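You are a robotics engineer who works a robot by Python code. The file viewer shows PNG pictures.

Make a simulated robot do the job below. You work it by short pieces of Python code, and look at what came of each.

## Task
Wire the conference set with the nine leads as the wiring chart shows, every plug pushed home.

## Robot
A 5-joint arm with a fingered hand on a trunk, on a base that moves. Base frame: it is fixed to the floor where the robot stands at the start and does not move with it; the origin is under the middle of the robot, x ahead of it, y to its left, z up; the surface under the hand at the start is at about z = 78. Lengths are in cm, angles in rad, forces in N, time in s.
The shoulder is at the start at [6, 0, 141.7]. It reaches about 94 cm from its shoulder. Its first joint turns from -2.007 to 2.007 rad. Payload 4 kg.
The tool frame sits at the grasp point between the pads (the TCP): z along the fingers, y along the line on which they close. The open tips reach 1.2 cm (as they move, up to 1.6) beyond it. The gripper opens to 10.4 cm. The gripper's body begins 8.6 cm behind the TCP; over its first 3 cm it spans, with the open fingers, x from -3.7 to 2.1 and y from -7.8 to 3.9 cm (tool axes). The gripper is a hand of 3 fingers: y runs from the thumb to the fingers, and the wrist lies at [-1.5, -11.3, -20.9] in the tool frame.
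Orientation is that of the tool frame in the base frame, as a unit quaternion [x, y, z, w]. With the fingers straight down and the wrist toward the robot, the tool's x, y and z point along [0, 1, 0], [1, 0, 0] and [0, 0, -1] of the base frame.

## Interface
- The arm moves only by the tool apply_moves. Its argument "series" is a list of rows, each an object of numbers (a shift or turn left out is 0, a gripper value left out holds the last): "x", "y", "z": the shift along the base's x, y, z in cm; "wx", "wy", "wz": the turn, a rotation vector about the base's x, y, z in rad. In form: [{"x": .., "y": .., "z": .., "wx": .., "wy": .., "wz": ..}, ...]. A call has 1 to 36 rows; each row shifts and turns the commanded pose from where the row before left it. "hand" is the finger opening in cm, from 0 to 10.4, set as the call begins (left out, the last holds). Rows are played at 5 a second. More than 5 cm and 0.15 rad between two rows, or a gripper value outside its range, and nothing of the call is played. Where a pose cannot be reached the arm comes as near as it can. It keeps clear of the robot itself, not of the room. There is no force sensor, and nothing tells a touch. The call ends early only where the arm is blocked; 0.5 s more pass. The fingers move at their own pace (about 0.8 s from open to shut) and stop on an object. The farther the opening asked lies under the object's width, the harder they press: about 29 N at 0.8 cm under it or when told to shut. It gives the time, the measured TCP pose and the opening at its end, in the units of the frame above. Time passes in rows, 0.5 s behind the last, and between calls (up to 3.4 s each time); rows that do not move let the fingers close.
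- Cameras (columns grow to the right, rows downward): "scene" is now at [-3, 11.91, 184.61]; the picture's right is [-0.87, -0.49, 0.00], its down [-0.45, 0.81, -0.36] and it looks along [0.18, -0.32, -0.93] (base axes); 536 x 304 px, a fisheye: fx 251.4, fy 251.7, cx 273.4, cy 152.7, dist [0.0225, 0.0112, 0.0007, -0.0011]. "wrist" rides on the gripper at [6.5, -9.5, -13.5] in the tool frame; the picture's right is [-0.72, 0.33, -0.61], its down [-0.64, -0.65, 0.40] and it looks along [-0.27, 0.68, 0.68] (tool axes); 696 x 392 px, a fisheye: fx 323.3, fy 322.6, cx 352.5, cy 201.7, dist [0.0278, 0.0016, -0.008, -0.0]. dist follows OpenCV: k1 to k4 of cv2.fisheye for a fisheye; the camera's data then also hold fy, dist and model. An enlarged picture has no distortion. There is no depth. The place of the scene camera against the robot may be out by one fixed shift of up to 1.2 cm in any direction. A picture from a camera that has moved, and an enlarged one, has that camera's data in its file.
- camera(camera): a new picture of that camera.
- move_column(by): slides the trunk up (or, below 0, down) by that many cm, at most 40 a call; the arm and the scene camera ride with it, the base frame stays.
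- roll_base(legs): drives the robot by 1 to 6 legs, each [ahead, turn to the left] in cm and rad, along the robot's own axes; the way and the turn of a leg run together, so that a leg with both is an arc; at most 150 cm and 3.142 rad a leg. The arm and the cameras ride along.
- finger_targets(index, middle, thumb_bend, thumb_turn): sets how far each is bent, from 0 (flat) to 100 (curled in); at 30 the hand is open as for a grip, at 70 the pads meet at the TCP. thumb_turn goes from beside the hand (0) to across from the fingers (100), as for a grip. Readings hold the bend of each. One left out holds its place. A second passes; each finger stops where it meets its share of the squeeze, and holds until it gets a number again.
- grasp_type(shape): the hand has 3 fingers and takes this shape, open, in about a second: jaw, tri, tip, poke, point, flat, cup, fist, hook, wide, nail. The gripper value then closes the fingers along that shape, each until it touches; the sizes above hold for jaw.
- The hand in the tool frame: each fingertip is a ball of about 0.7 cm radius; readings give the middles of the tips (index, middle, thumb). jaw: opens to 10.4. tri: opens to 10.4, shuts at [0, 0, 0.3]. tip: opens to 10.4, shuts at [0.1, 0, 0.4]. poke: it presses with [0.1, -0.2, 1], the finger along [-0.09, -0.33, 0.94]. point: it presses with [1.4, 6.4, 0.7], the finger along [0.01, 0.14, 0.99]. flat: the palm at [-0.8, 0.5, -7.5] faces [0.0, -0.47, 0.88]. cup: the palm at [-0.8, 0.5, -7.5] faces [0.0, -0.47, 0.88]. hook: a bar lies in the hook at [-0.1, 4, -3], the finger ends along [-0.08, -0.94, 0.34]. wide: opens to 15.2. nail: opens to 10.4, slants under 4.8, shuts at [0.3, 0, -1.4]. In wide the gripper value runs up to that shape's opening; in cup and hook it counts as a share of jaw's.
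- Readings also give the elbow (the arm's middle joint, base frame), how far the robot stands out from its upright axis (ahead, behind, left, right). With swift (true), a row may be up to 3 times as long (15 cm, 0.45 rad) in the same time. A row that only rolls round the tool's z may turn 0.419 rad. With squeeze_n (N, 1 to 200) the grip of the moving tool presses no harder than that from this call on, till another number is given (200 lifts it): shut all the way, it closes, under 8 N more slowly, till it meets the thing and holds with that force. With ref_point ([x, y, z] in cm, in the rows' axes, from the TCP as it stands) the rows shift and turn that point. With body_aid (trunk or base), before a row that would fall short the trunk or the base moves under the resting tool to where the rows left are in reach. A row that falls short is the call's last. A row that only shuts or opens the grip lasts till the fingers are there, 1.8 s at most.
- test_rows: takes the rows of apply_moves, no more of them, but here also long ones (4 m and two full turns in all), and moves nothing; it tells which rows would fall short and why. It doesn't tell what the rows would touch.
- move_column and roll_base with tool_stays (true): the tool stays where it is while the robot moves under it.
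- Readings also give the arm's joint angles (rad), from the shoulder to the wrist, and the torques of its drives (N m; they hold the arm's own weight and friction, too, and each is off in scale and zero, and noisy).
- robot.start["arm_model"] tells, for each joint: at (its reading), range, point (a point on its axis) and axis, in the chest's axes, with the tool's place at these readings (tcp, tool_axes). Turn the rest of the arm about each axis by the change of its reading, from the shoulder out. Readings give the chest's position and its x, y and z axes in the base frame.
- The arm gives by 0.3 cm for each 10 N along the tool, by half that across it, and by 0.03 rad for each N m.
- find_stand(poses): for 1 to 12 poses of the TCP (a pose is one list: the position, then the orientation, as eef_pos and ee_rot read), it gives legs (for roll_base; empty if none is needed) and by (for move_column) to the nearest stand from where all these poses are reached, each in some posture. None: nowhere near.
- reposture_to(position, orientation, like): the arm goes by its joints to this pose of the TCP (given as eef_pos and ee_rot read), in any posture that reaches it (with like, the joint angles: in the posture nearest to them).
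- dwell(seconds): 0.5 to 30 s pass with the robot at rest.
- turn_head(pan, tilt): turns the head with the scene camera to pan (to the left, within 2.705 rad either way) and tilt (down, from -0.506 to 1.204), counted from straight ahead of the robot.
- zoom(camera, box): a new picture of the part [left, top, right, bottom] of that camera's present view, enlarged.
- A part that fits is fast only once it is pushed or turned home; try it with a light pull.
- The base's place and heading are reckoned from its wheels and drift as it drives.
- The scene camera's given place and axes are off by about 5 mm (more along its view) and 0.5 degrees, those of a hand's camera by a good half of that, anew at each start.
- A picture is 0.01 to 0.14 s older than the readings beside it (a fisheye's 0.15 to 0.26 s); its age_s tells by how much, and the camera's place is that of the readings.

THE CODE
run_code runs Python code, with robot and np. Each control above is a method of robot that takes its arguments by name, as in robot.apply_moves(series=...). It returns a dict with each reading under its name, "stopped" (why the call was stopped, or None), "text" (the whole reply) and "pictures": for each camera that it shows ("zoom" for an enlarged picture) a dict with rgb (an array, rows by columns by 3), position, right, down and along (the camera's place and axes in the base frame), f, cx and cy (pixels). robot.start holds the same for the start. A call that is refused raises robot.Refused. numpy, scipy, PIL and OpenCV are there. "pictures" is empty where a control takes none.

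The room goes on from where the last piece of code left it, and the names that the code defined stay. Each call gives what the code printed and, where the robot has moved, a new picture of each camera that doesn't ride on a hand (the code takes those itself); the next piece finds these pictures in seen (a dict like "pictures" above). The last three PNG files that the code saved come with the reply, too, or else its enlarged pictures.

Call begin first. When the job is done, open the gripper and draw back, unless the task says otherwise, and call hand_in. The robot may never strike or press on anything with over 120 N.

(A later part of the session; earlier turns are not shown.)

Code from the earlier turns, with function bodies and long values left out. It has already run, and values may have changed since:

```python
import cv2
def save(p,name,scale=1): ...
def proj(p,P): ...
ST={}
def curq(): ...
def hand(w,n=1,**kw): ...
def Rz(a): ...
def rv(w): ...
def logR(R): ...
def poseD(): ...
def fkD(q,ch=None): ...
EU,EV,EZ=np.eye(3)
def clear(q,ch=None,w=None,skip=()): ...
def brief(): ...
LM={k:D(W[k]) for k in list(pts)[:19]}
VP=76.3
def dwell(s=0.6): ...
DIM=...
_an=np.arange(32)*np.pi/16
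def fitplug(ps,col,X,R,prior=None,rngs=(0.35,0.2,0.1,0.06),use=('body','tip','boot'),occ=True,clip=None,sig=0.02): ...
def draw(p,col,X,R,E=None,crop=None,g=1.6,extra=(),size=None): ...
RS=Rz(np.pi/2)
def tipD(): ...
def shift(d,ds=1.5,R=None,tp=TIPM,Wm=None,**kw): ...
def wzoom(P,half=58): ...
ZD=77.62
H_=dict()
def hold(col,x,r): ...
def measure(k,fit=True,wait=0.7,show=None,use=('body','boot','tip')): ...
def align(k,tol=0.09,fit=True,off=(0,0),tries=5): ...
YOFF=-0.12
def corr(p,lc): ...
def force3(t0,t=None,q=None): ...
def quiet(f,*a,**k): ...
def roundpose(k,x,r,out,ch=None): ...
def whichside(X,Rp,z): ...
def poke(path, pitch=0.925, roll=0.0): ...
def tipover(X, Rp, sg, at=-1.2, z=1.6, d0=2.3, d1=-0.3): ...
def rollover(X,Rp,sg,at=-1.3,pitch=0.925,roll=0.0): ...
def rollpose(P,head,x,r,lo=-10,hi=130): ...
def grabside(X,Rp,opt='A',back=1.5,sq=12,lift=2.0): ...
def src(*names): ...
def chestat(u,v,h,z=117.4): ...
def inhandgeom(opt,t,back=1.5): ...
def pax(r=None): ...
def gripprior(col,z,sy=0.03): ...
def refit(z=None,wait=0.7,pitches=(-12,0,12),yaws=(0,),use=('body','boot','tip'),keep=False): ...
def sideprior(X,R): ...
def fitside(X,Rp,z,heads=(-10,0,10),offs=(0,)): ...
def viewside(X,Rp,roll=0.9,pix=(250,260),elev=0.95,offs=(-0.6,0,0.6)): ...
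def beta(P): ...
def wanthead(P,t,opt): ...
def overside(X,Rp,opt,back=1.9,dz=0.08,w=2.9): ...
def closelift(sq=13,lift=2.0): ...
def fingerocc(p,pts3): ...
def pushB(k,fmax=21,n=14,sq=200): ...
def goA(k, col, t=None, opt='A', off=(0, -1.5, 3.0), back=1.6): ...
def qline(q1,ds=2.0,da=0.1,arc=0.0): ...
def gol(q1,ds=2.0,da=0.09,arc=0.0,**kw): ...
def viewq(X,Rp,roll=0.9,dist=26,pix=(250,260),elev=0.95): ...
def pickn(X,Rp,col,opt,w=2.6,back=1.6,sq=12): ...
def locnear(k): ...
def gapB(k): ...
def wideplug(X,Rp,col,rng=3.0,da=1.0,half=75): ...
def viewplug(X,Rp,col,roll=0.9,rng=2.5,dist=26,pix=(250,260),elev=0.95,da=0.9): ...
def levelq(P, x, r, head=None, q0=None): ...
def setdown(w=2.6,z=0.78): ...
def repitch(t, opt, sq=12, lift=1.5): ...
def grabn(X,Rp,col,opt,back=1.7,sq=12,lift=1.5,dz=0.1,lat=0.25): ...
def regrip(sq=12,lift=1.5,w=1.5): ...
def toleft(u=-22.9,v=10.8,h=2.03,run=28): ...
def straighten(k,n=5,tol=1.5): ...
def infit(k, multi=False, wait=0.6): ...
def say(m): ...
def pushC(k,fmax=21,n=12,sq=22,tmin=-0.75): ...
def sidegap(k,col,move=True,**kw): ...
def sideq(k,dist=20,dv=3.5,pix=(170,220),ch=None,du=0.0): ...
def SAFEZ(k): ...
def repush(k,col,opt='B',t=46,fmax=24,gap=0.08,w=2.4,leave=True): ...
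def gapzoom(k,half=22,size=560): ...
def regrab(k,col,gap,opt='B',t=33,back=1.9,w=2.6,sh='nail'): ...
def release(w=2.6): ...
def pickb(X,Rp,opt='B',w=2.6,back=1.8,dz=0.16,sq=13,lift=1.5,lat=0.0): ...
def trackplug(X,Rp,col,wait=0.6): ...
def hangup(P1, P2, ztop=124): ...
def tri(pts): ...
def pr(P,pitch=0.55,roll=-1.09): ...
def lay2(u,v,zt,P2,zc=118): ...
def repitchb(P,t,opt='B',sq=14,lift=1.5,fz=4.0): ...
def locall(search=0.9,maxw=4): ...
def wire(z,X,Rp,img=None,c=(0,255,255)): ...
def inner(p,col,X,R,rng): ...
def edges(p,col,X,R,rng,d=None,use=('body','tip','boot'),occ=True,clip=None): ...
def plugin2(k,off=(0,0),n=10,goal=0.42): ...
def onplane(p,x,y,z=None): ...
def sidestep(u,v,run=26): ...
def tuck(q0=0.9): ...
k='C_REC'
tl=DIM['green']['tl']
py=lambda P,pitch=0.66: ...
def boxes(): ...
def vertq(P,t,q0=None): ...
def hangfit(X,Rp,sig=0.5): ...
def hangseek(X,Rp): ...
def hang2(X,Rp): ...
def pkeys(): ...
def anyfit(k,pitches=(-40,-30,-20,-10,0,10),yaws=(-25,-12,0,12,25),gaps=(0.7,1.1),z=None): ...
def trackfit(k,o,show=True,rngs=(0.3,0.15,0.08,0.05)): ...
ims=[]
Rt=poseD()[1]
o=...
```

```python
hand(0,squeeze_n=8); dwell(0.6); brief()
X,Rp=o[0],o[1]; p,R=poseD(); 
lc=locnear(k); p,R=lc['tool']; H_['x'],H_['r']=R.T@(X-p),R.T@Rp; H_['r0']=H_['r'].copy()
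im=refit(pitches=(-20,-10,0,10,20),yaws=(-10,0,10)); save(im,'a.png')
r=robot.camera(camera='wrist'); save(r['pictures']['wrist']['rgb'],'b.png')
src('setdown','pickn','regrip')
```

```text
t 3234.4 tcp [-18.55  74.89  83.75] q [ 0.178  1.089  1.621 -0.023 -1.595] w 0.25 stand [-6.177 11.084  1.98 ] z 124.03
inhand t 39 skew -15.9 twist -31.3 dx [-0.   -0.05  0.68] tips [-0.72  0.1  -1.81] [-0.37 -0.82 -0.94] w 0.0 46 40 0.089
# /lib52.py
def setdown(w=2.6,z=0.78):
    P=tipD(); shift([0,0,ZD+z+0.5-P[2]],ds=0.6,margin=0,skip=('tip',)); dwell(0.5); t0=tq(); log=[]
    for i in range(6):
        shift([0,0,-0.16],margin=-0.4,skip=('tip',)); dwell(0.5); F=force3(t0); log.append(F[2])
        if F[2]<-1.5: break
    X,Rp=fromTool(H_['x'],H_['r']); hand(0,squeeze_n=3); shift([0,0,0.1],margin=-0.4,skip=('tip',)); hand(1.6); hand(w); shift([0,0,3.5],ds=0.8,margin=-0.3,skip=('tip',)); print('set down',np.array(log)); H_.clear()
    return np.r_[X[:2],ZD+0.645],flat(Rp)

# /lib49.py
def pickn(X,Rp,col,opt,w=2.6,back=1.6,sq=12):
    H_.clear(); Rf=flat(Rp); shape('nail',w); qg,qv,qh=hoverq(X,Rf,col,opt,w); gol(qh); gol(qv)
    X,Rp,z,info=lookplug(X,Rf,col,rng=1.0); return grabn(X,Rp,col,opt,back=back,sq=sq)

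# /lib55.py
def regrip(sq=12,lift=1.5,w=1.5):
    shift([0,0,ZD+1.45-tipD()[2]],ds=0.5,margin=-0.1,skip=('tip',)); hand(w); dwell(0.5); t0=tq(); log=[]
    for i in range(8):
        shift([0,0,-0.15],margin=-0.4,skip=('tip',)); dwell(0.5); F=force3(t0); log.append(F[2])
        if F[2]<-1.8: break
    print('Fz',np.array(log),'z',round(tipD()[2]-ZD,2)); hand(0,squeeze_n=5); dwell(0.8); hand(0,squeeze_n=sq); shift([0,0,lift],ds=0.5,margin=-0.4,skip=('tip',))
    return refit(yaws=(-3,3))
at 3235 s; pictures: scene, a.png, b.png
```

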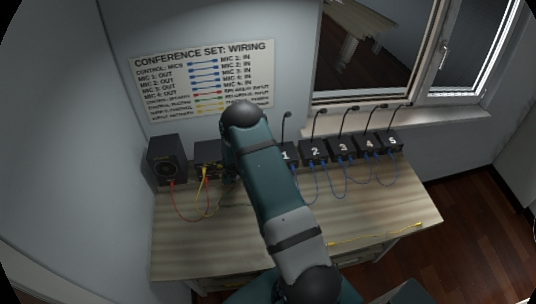

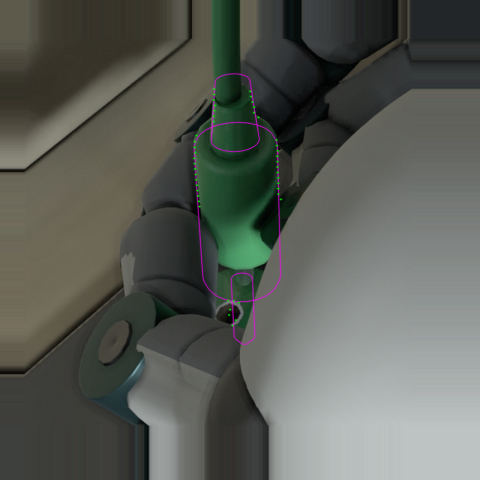

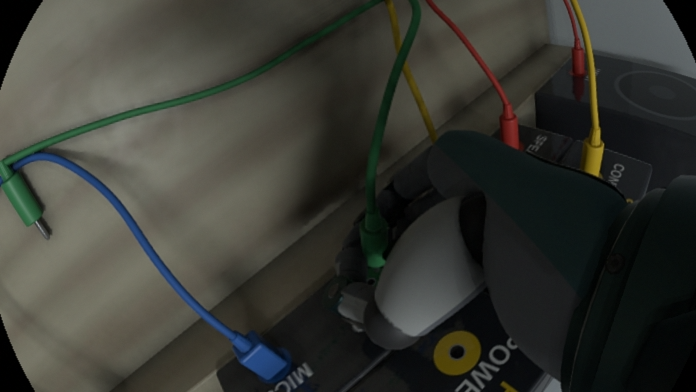

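```python
x_,r_=inhandgeom('B',29,1.75)
shift([-0.3,-2.0,-0.5],ds=0.5,margin=-0.1)
P=np.array([-20.5,67.5,ZD+2.6]); q1=levelq(P,x_,r_); p,R=fkD(q1); print(q1.round(2),np.degrees(np.arctan2(*(R@r_[:,0])[[1,0]])),R[2,1],clear(q1))
gol(q1,ds=0.8,da=0.06,margin=0.2); dwell(0.6); brief()
r=robot.camera(camera='wrist'); save(r['pictures']['wrist']['rgb'],'b.png')
z=wzoom(tipD(),70); save(z['rgb'],'a.png')
```

```text
[ 0.17  1.17  1.91 -0.74 -0.74] 46.54626196241288 -8.296995413718143e-14 (1.86, 'tip', 'desk')
t 3240.7 tcp [-19.95  68.05  79.07] q [ 0.168  1.178  1.909 -0.744 -0.74 ] w 0.03 stand [-6.177 11.084  1.98 ] z 124.03
at 3241 s; pictures: scene, b.png, a.png
```

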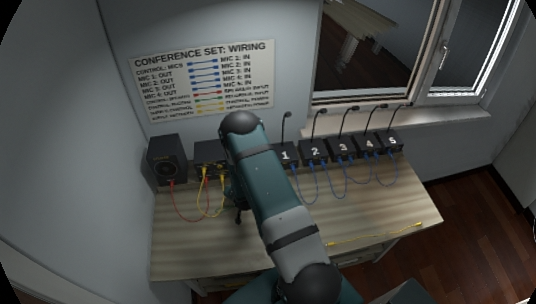

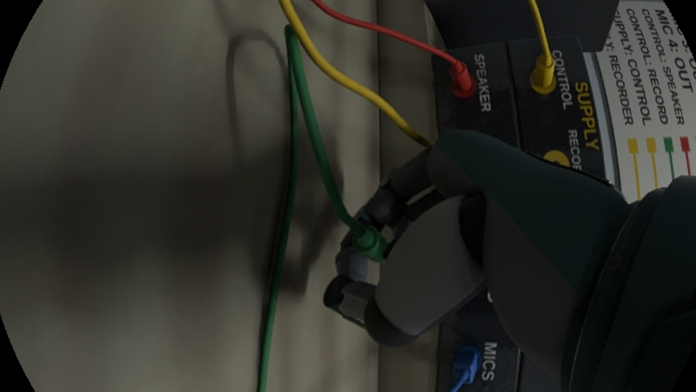

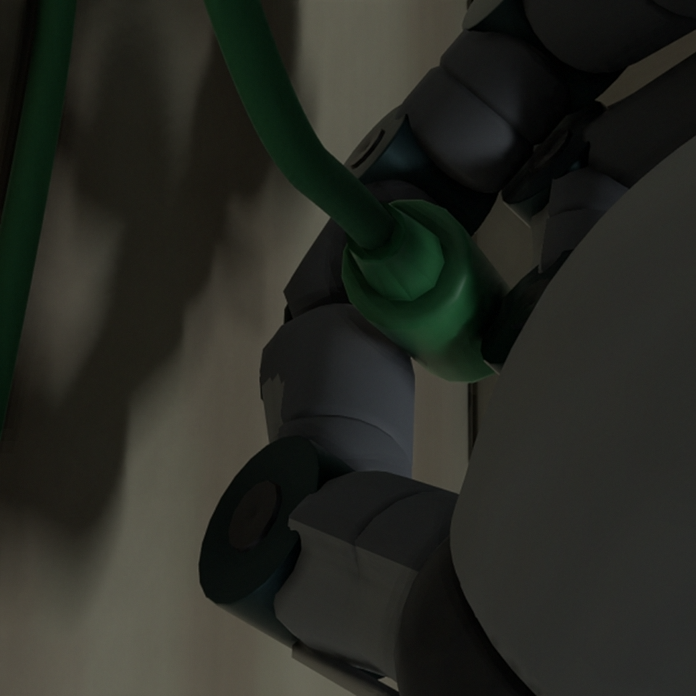

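```python
P=tipD(); shift([0,0,ZD+1.15-P[2]],ds=0.5,margin=-0.1,skip=('tip',)); hand(0.8,squeeze_n=3); hand(1.6); hand(2.6); dwell(0.5)
z=wzoom(tipD(),90); save(z['rgb'],'a.png'); H_.clear(); brief()
r=robot.camera(camera='wrist'); save(r['pictures']['wrist']['rgb'],'b.png')
```

```text
t 3245.2 tcp [-19.89  68.18  77.44] q [ 0.168  1.222  1.878 -0.752 -0.742] w 2.61 stand [-6.177 11.084  1.98 ] z 124.03
at 3245 s; pictures: scene, a.png, b.png
```

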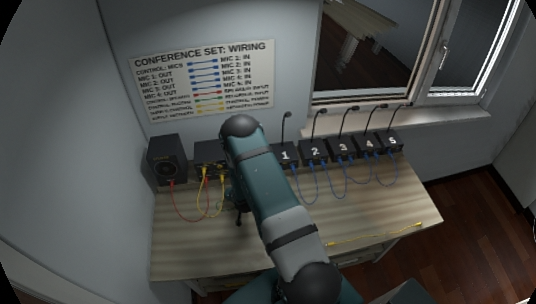

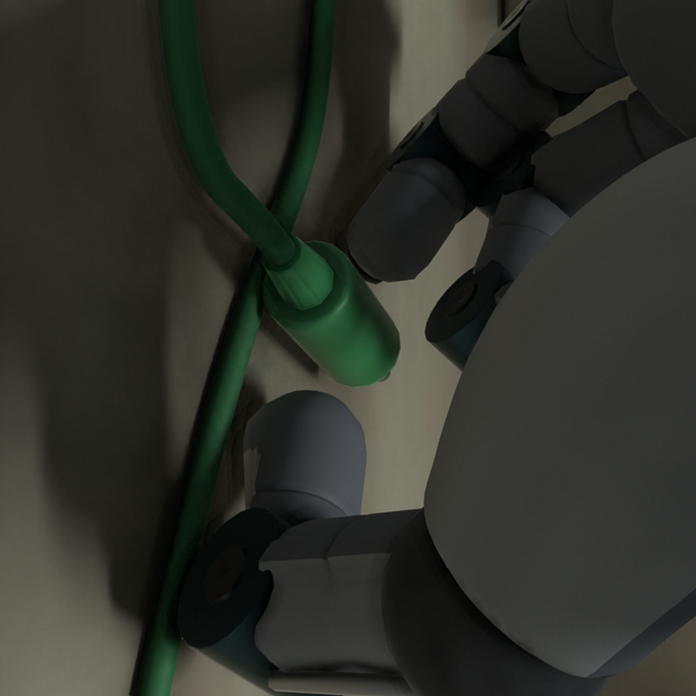

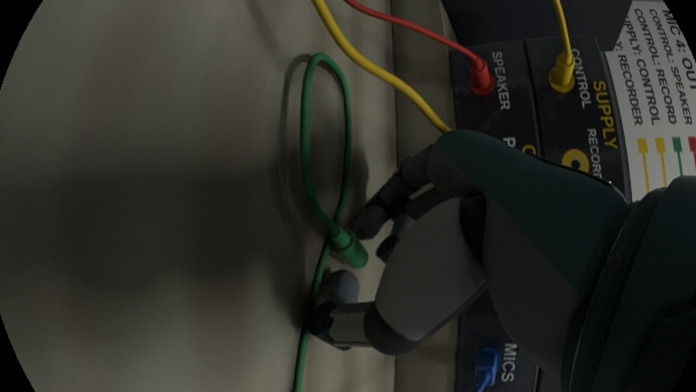

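```python
dwell(0.5); lc=locall(); z1=corr(wzoom(tipD(),80),lc); print(lc['n'],lc['rms'])
p,R=z1['tool']; mid=p+R@(z1['tips'][[0,2]].mean(0)+[0,YOFF,0]); print('mid',mid.round(2), (p+z1['tips']@R.T).round(2))
out=[]
for pa in (0,-12,-24,-36):
    for hd in (20,35,50,65):
        Rp=Rz(np.radians(hd))@rv(np.radians(-pa)*np.array([0,1,0.])); d=Rp[:,0]
        zf=max(ZD+0.645*np.cos(np.radians(pa)),ZD+0.17-d[2]*1.34)
        X=onplane(z1,[372,362],zf) if 'onplane' in globals() else None
        def pr_(X,Rp,Rp0=Rp):
            d=Rp[:,0]; low=min(X[2]-0.645*np.sqrt(1-d[2]**2),X[2]+d[2]*1.34-0.17); return np.array([(low-ZD)/0.05,logR(Rp0.T@Rp)[0]/0.02])
        o=fitplug([z1],'green',X,Rp,pr_,rngs=(0.35,0.2,0.1,0.05),use=('body','boot'),occ=False); d=o[1][:,0]
        out.append((o[2].get('inl',0),o[0].round(2).tolist(),round(float(np.degrees(np.arctan2(d[1],d[0])))),round(float(np.degrees(np.arcsin(d[2])))),o))
out.sort(key=lambda t:-t[0]); print(*[t[:4] for t in out[:5]],sep='\n'); o=out[0][4]
save(draw(z1,'green',o[0],o[1],o[2]['E'][0]),'a.png'); print(((p+(z1['tips'][[0,2]]+[0,YOFF,0])@R.T-o[0])@o[1]).round(2)); print((R.T@o[1]).round(2))
```

```text
9 0.04
mid [-20.3   67.65  78.62] [[-21.84  69.13  78.57]
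 [-20.53  67.03  82.02]
 [-18.93  66.33  78.67]]
Traceback (most recent call last):
  File "code270", line 8, in <module>
    X=onplane(z1,[372,362],zf) if 'onplane' in globals() else None
      ~~~~~~~^^^^^^^^^^^^^^^^^
  File "code219", line 2, in onplane
    d=ray(p,x,y); z=ZD+0.6 if z is None else z; return p['position']+d*(z-p['position'][2])/d[2]
  File "code3", line 6, in ray
    x=(u-p['cx'])/p['f']; y=(v-p['cy'])/p.get('fy',p['f'])
       ~^~~~~~~~
TypeError: unsupported operand type(s) for -: 'list' and 'float'
at 3246 s; pictures: scene, 4882_zoom.png, 4883_zoom.png, 4884_zoom.png
```

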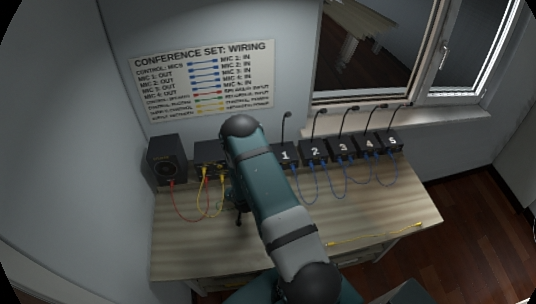

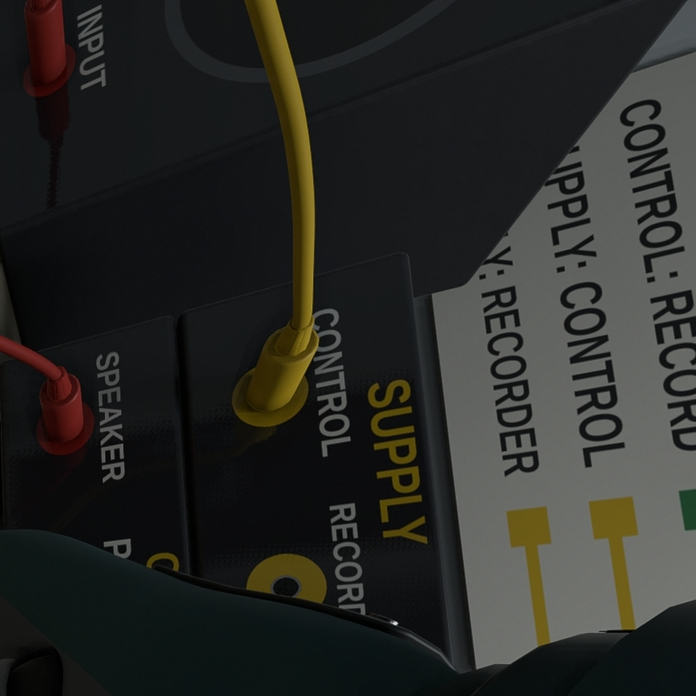

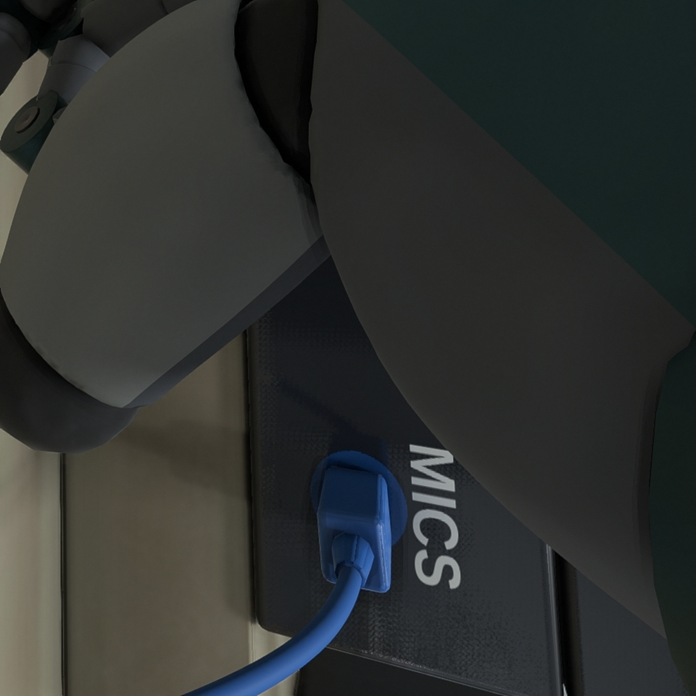

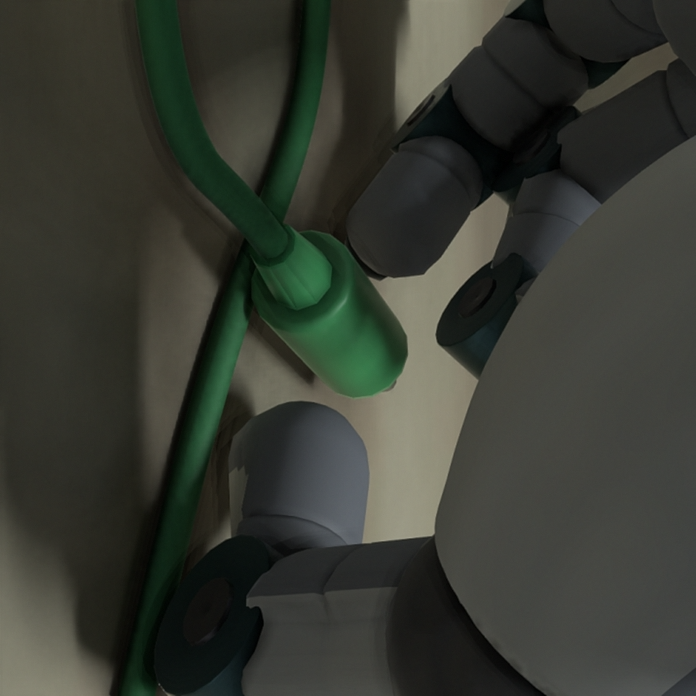

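```python
def tiltfit(zs,col,px,pitches=(0,-12,-24,-36),heads=(20,35,50,65)):
    out=[]; D=DIM[col]
    for pa in pitches:
        for hd in heads:
            Rp=Rz(np.radians(hd))@rv(np.radians(-pa)*np.array([0,1,0.])); d=Rp[:,0]
            zf=max(ZD+D['R']*np.cos(np.radians(pa)),ZD+D['tr']-d[2]*D['tl'])
            X=onplane(zs[0],px[0],px[1],zf)
            def pr_(X,Rp,Rp0=Rp):
                d=Rp[:,0]; low=min(X[2]-D['R']*np.sqrt(1-d[2]**2),X[2]+d[2]*D['tl']-D['tr']); return np.array([(low-ZD)/0.05,logR(Rp0.T@Rp)[0]/0.02])
            o=fitplug(zs,col,X,Rp,pr_,rngs=(0.35,0.2,0.1,0.05),use=('body','boot'),occ=False); d=o[1][:,0]
            out.append((o[2].get('inl',0),o[0].round(2).tolist(),round(float(np.degrees(np.arctan2(d[1],d[0])))),round(float(np.degrees(np.arcsin(d[2])))),o))
    out.sort(key=lambda t:-t[0]); print(*[t[:4] for t in out[:4]],sep='\n'); return out[0][4]
o=tiltfit([z1],'green',(366,358))
save(draw(z1,'green',o[0],o[1],o[2]['E'][0]),'a.png'); print(((p+(z1['tips'][[0,2]]+[0,YOFF,0])@R.T-o[0])@o[1]).round(2)); print((R.T@o[1]).round(2))
```

```text
(62, [-20.07, 68.69, 78.27], 67, -8)
(61, [-20.07, 68.68, 78.28], 67, -8)
(61, [-20.07, 68.68, 78.28], 67, -8)
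(55, [-20.07, 68.69, 78.27], 67, -9)
[[-0.37  1.7   0.16]
 [-1.79 -2.09  0.24]]
[[-0.74  0.27 -0.61]
 [ 0.34  0.94  0.  ]
 [ 0.58 -0.21 -0.79]]
at 3246 s; pictures: a.png
```

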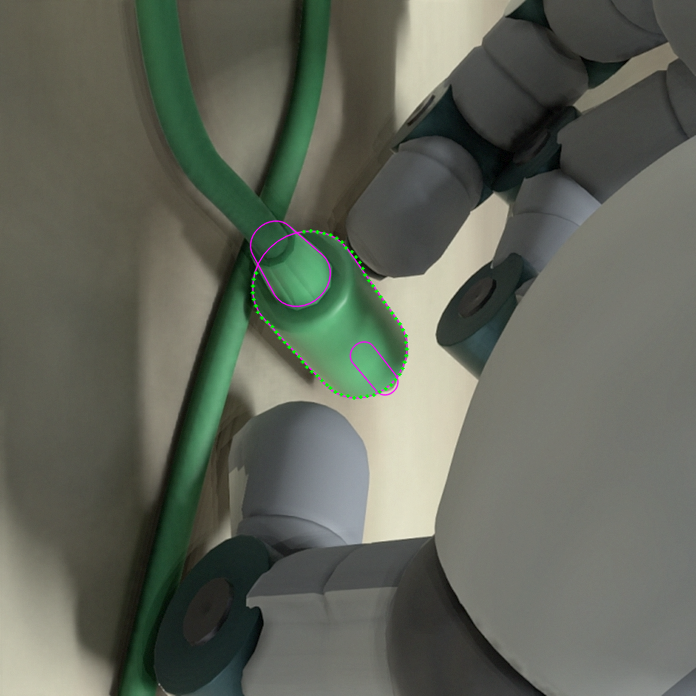

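```python
def deskfit(o,col,lcuse=False):
    dwell(0.6); z=wzoom(tipD(),66); D=DIM[col]
    def pr_(X,Rp,Rp0=o[1]):
        d=Rp[:,0]; low=min(X[2]-D['R']*np.sqrt(1-d[2]**2),X[2]+d[2]*D['tl']-D['tr']); return np.array([(low-ZD)/0.08,logR(Rp0.T@Rp)[0]/0.02])
    if lcuse: z=corr(z,locall())
    o=fitplug([z],col,o[0],o[1],pr_,rngs=(0.4,0.2,0.1,0.05),use=('body','boot')); p,R=z['tool']; d=o[1][:,0]
    T=(p+(z['tips'][[0,2]]+[0,YOFF,0])@R.T-o[0])@o[1]
    print('X',o[0].round(2),'head %.0f pitch %.0f'%(np.degrees(np.arctan2(d[1],d[0])),np.degrees(np.arcsin(d[2]))),o[2].get('inl'),'tips',T.round(2).tolist(),'w',ST['grip_width'])
    return o,T,z,draw(z,col,o[0],o[1],o[2]['E'][0],size=480)
hand(2.0); o,T,z,im1=deskfit(o,'green',True)
e=T.mean(0)-np.array([-1.65,0,-0.05]); print(e); shift(-o[1]@e,ds=0.4,margin=-0.3,skip=('tip',))
o,T,z,im2=deskfit(o,'green',True); save(np.hstack([im1,im2]),'a.png')
```

```text
X [-20.08  68.65  78.3 ] head 67 pitch -8 61 tips [[-0.43, 1.44, 0.12], [-1.74, -1.85, 0.23]] w 2.03
[ 0.564 -0.203  0.225]
X [-20.08  68.69  78.27] head 67 pitch -8 51 tips [[-1.05, 1.65, 0.04], [-2.33, -1.65, 0.15]] w 2.03
at 3249 s; pictures: scene, a.png
```

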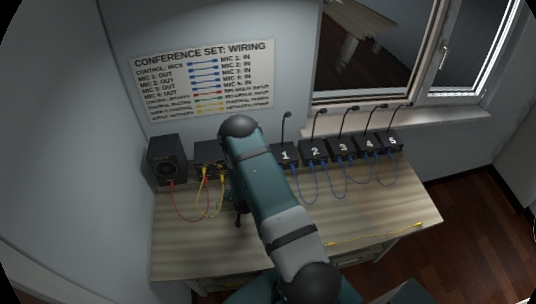

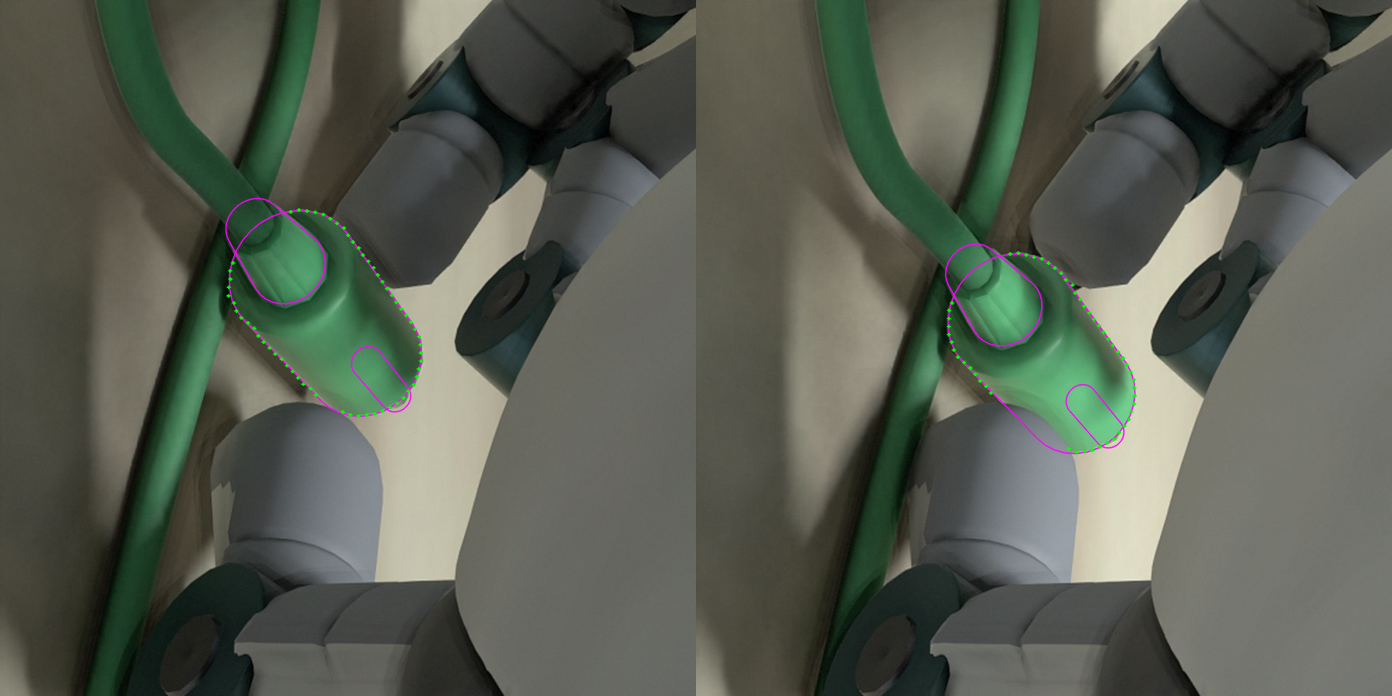

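```python
shift([0,0,-0.17],ds=0.4,margin=-0.3,skip=('tip',)); dwell(0.5)
p,R=z['tool']; p=p+[0,0,-0.17]; hold('green',R.T@(o[0]-p),R.T@o[1])
hand(0,squeeze_n=5); dwell(0.8); im1=refit(pitches=(-6,6),yaws=(-20,-10,0,10,20)); 
save(im1,'a.png'); print(ST['bend'])
```

```text
inhand t 36 skew 3.0 twist 0.0 dx [-0.3  -0.5   0.13] tips [-1.48  1.17 -0.27] [-1.55 -1.18 -0.11] w 0.86 63 62 0.063
[74.0, 100.0, 50.0, 100.0]
at 3257 s; pictures: scene, a.png
```

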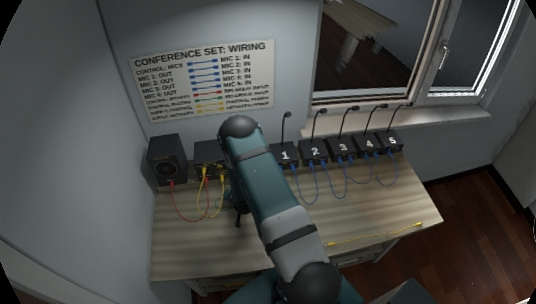

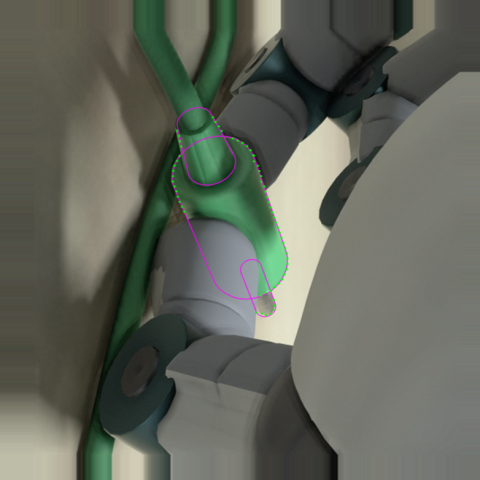

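```python
hand(0,squeeze_n=12); shift([0,0,1.5],ds=0.6,margin=-0.1,skip=('tip',)); im1=refit(pitches=(-8,0,8),yaws=(-3,3)); 
for g in (0,0.5,1.4):
    q,e,ph,w=roundpose(k,H_['x'],H_['r'],g); print(g,q.round(2),e,ph,w,clear(q))
save(im1,'a.png')
```

```text
inhand t 35 skew 2.7 twist 0.0 dx [ 0.05 -0.04 -0.06] tips [-1.43  1.12 -0.22] [-1.59 -1.15 -0.04] w 0.65 61 61 0.068
0 [ 0.18  1.09  1.65 -0.13 -1.67] 3.646751371117058e-07 -34.0 [ 0.    -0.212 -0.   ] (0.71, 'tip', 'stack')
0.5 [ 0.18  1.08  1.67 -0.14 -1.67] 2.5606835626558253e-07 -34.0 [ 0.    -0.147 -0.   ] (1.21, 'tip', 'stack')
1.4 [ 0.18  1.07  1.71 -0.16 -1.67] 5.0514873654714145e-08 -34.0 [ 0.    -0.029 -0.   ] (2.11, 'tip', 'stack')
at 3259 s; pictures: scene, a.png
```

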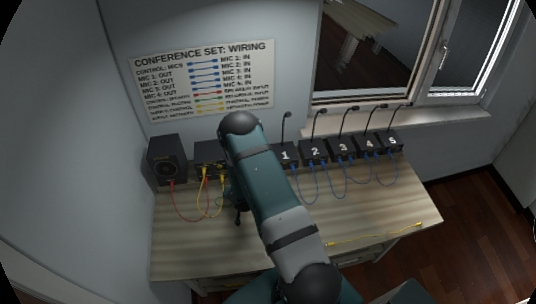

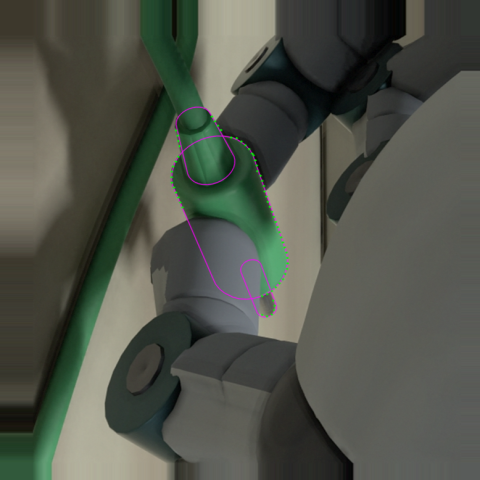

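```python
shift([0,0,3.5],ds=0.8,margin=0.2)
gol(roundpose(k,H_['x'],H_['r'],tl+5)[0],ds=1.2,da=0.07); im1=refit(pitches=(-8,0,8),yaws=(-3,3)); H_['r0']=H_['r'].copy()
lc=locall(); print('all',lc['n'],lc['rms'],lc['x'].round(3))
gol(roundpose(k,H_['x'],H_['r'],tl+1.6)[0],ds=1.0)
m=measure(k); save(np.hstack([im1,m['im']]),'a.png'); print(m['lc'].keys())
r=robot.camera(camera='wrist'); save(r['pictures']['wrist']['rgb'],'b.png')
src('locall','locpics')
```

```text
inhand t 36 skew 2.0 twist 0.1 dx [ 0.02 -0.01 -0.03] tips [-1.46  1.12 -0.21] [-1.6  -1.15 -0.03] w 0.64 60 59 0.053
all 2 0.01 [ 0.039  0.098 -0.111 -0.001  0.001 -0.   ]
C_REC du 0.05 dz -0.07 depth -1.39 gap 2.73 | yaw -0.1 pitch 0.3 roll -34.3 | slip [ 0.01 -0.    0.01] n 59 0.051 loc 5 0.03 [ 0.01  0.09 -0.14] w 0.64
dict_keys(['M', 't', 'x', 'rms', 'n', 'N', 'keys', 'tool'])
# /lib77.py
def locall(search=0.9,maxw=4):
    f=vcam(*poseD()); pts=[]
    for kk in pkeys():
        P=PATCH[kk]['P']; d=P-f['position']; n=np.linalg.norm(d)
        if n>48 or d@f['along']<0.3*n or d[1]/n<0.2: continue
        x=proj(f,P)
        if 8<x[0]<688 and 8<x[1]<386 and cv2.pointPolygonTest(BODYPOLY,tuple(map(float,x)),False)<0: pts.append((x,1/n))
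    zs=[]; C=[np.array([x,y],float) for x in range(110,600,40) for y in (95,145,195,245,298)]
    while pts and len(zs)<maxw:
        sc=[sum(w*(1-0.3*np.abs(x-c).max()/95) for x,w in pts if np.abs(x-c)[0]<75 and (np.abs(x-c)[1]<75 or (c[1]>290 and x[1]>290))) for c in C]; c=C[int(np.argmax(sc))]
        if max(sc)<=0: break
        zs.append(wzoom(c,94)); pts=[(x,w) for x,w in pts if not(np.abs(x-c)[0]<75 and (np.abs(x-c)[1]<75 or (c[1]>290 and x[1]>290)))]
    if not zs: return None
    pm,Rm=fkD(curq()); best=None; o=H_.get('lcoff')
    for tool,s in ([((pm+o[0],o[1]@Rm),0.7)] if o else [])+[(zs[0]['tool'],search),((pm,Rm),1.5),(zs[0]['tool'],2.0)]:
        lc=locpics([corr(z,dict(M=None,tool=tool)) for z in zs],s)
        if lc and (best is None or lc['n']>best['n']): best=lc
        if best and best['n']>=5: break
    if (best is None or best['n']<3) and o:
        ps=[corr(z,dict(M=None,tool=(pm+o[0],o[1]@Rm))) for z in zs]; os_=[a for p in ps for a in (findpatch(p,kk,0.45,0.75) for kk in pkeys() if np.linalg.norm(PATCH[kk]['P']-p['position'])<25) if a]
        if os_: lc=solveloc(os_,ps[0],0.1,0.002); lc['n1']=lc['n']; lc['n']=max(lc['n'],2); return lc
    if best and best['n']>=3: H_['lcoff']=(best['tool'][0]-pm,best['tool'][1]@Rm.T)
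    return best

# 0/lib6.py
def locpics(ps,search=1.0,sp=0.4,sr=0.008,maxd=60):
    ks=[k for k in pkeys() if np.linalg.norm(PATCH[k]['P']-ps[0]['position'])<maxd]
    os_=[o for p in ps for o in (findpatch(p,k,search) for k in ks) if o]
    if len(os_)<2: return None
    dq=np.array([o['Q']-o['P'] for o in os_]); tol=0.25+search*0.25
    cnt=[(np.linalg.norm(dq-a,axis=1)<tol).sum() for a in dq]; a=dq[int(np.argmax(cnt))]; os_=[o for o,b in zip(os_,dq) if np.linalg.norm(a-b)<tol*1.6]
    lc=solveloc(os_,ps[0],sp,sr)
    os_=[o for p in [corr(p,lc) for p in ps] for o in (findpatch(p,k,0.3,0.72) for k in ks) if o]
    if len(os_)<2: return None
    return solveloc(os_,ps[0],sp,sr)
at 3266 s; pictures: scene, a.png, b.png
```

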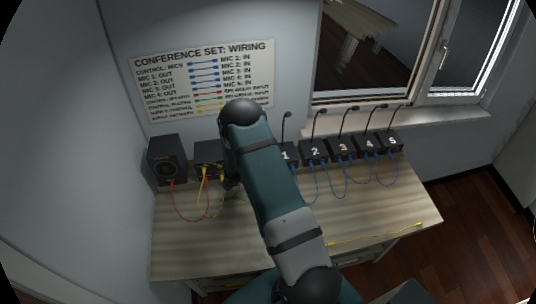

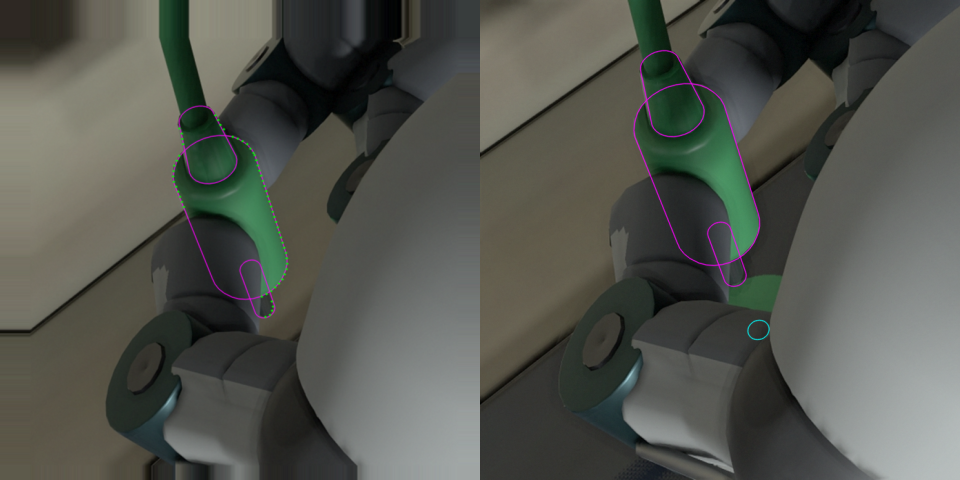

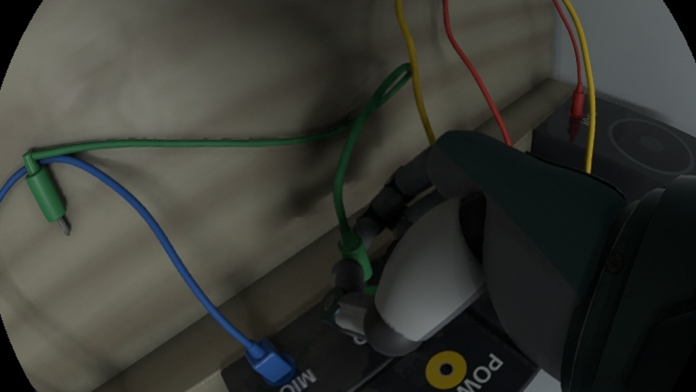

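```python
m=align(k,0.06)
def pinview(m,k,half=22):
    z=corr(wzoom(LM[k]-EV*0.3,half),m['lc']); im=draw(z,H_['col'],m['X'],m['Rp'],None)
    tr=DIM[H_['col']]['tr']; c=LM[k]+np.stack([np.cos(_an)*tr,0*_an,np.sin(_an)*tr],1); cv2.polylines(im,[(proj(z,c)*16).astype(np.int32)],True,(0,255,255),1,cv2.LINE_AA,4); return im,z
im,z=pinview(m,k); save(im,'a.png'); print(proj(z,LM[k]),proj(z,LM[k]+[0.1,0,0]),proj(z,LM[k]+[0,0,0.1]),proj(z,LM[k]+[0,0.1,0]))
```

```text
C_REC du 0.05 dz -0.06 depth -1.39 gap 2.74 | yaw -0.1 pitch 0.4 roll -34.3 | slip [-0. -0.  0.] n 59 0.05 loc 5 0.03 [ 0.   -0.   -0.01] w 0.64
C_REC du -0.00 dz -0.04 depth -0.98 gap 2.33 | yaw 0.0 pitch -0.2 roll -34.4 | slip [-0.    0.01  0.  ] n 60 0.048 loc 5 0.02 [ 0.05  0.03 -0.  ] w 0.64
C_REC du 0.12 dz 0.06 depth -0.17 gap 1.52 | yaw 0.0 pitch 0.3 roll -34.4 | slip [-0.01  0.   -0.  ] n 56 0.051 loc 5 0.02 [-0.01 -0.13 -0.11] w 0.64
C_REC du -0.04 dz -0.08 depth -0.28 gap 1.62 | yaw -0.0 pitch 0.8 roll -34.3 | slip [ 0.01 -0.01  0.  ] n 59 0.064 loc 6 0.03 [0.05 0.02 0.03] w 0.64
C_REC du 0.06 dz -0.07 depth -0.38 gap 1.72 | yaw -0.3 pitch 1.4 roll -34.3 | slip [ 0.   -0.01  0.01] n 62 0.053 loc 6 0.03 [-0.06 -0.01 -0.03] w 0.64
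C_REC du 0.05 dz -0.01 depth -0.29 gap 1.63 | yaw 0.1 pitch 0.5 roll -34.3 | slip [-0.    0.02 -0.01] n 59 0.054 loc 5 0.03 [0.02 0.1  0.1 ] w 0.64
[362.897 365.136] [352.142 373.881] [371.603 373.912] [365.551 372.841]
at 3273 s; pictures: scene, a.png
```

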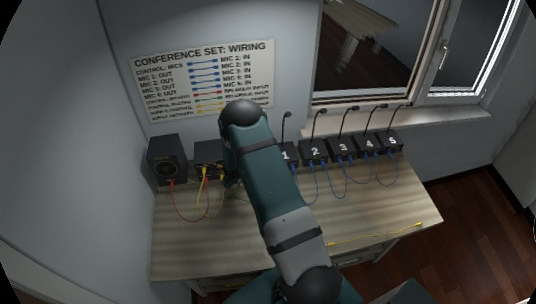

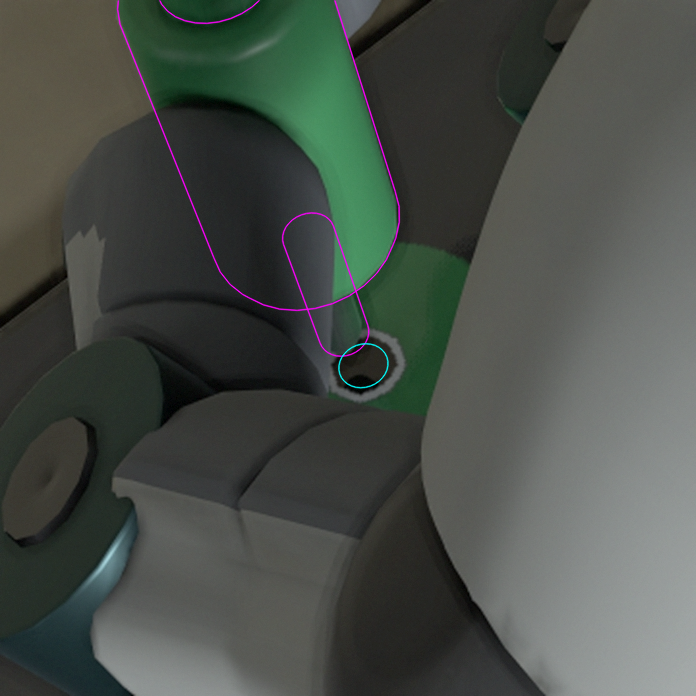

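```python
def plugin3(k,m,off=(0,0),n=8,goal=0.5,fstop=2.5):
    off=np.array([off[0],0,off[1]]); m['F3']=force3(H_['t0']); log=[]
    for i in range(n+1):
        e=m['e']-off; log.append((*e.round(2).tolist(),*m['ang'][:2].round(0).tolist(),*m['F3'].tolist(),ST['grip_width'],m['lc']['n']))
        if e[1]>goal or m['F3'][1]>fstop or i==n: break
        bad=max(abs(e[0]),abs(e[2]))>0.07 and e[1]<0.15; g=0.8 if e[1]<0.25 else 0.3
        shift([-g*e[0],0.04 if bad else 0.2,-g*e[2]],ds=0.2,margin=-0.1); m=quiet(measure,k,use=('body','boot')); m['F3']=force3(H_['t0'])
    print(k,'du depth dz yaw pitch F w n',*log,sep='\n   '); return m
m=plugin3(k,m,off=(-0.04,0.05),goal=0.55)
im,z=pinview(m,k); save(im,'a.png')
```

```text
C_REC
   du depth dz yaw pitch F w n
   (0.09, -0.29, -0.06, 0.0, 0.0, 0.0, 0.0, 0.0, 0.64, 5)
   (0.01, -0.26, -0.05, -0.0, 1.0, -0.0, -0.1, 0.6, 0.64, 5)
   (-0.2, -0.05, 0.04, -0.0, 1.0, -0.1, -0.0, 0.6, 0.64, 5)
   (0.01, 0.02, 0.01, -0.0, 1.0, 0.1, -0.1, 0.5, 0.64, 5)
   (0.04, 0.25, 0.04, -0.0, 1.0, 0.3, 0.0, 0.8, 0.64, 5)
   (0.03, 0.29, 0.02, 0.0, 0.0, 0.2, 0.9, 1.0, 0.64, 5)
   (0.04, 0.4, 0.08, -1.0, -1.0, 1.6, 3.1, 2.7, 0.7, 5)
at 3281 s; pictures: scene, a.png
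```

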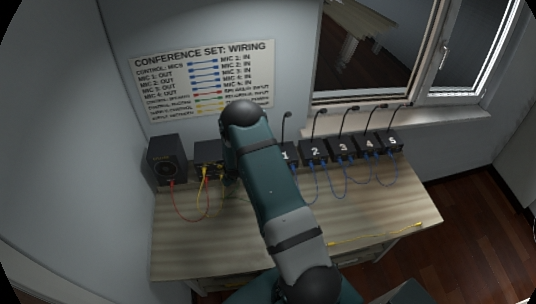

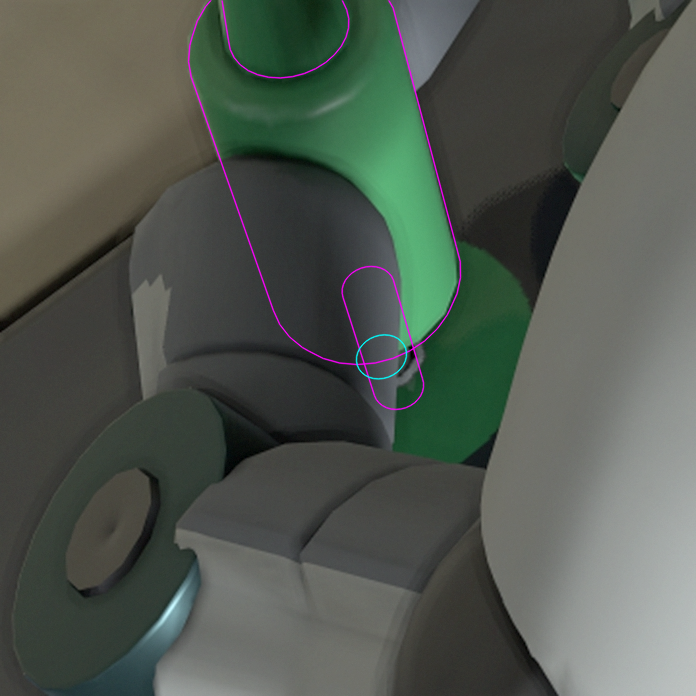

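```python
def pushD(k,fmax=20,n=5,sq=22,step=6):
    m=infit(k); log=[]; firm=H_.get('firm',False)
    for i in range(n+1):
        p,R=m['tool']; mid=m['mid']+LM[k]; d0=m['Rp'][:,0]; a_=m['X']+d0*((mid-m['X'])@d0); nz=np.cross(d0,R[:,1]); nz*=np.sign(nz@R[:,2]); sl=(mid-a_)@nz
        log.append((round(float(m['gap']),2),round(float(m['T'][:,0].mean()),2),round(float(sl),2),*m['ang'][:2].round(0).tolist(),*m['F3'].tolist(),ST['grip_width'],m['info'].get('inl')))
        if i==n or ST['grip_width']<0.3 or sl>0.55 or m['F']>fmax or (m['F']>10 and m['T'][:,0].mean()>-0.75) or (m['gap']<0.13 and m['F']>14): break
        a=np.radians(m['ang'][:2]); L=m['gap']-m['T'][:,0].mean()+0.2; big=np.abs(m['ang'][:2]).max()>3.5
        if not big and not firm: hand(0,squeeze_n=sq); firm=H_['firm']=True
        d=np.clip([-L*a[0]*0.8,0 if big else (min(fmax+3,max(m['F'],0)+step)-m['F'])/22,L*a[1]*0.8],[-.15,0,-.15],[.15,.3,.15])
        d[0]*=not(abs(m['F3'][0])>5 and d[0]*m['F3'][0]>0); d[2]*=not(abs(m['F3'][2])>5 and d[2]*m['F3'][2]>0)
        if np.abs(d).max()<0.05: d[1]=0.15
        try: shift(d,margin=-0.4,ds=0.3)
        except RuntimeError as e: print(e); break
        m=infit(k,multi=True)
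    print(' gap back slip yaw pitch F w inl',*log,sep='\n   '); return m
shift([-0.04,0,-0.08],ds=0.2,margin=-0.2)
m=pushD(k,n=3); save(m['im'],'a.png')
```

```text
gap back slip yaw pitch F w inl
   (0.94, -1.47, 0.17, -1.0, -3.0, 1.2, 1.3, 3.0, 0.7, 47)
   (0.79, -1.61, 0.32, -2.0, 1.0, 1.1, 2.2, 3.1, 0.59, 54)
   (0.5, -1.55, 0.29, -1.0, 1.0, 1.0, 4.7, 2.1, 0.59, 52)
   (0.45, -1.42, 0.29, -1.0, 1.0, 0.0, 7.3, 2.5, 0.59, 54)
at 3287 s; pictures: scene, a.png
```

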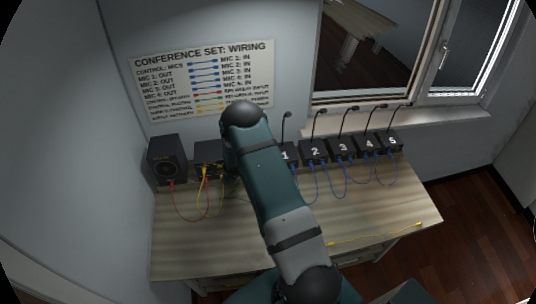

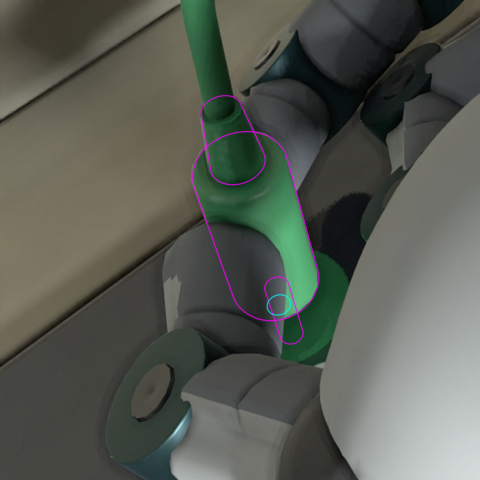

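```python
m=pushD(k,n=5,fmax=18); save(m['im'],'a.png'); print(clear(curq()))
```

```text
gap back slip yaw pitch F w inl
   (0.45, -1.42, 0.29, -1.0, 1.0, 0.3, 7.4, 2.5, 0.59, 55)
   (0.35, -1.42, 0.29, -0.0, 0.0, 1.1, 9.6, 3.9, 0.59, 54)
   (0.27, -1.4, 0.34, -1.0, 2.0, 0.8, 11.5, 3.7, 0.63, 55)
   (-0.09, -1.49, 0.38, 0.0, 1.0, 0.1, 9.3, 4.1, 0.66, 51)
   (-0.11, -1.47, 0.39, 0.0, 2.0, -2.2, 14.2, 4.6, 0.7, 55)
(0.43, 'tip', 'stack')
at 3292 s; pictures: scene, a.png
```

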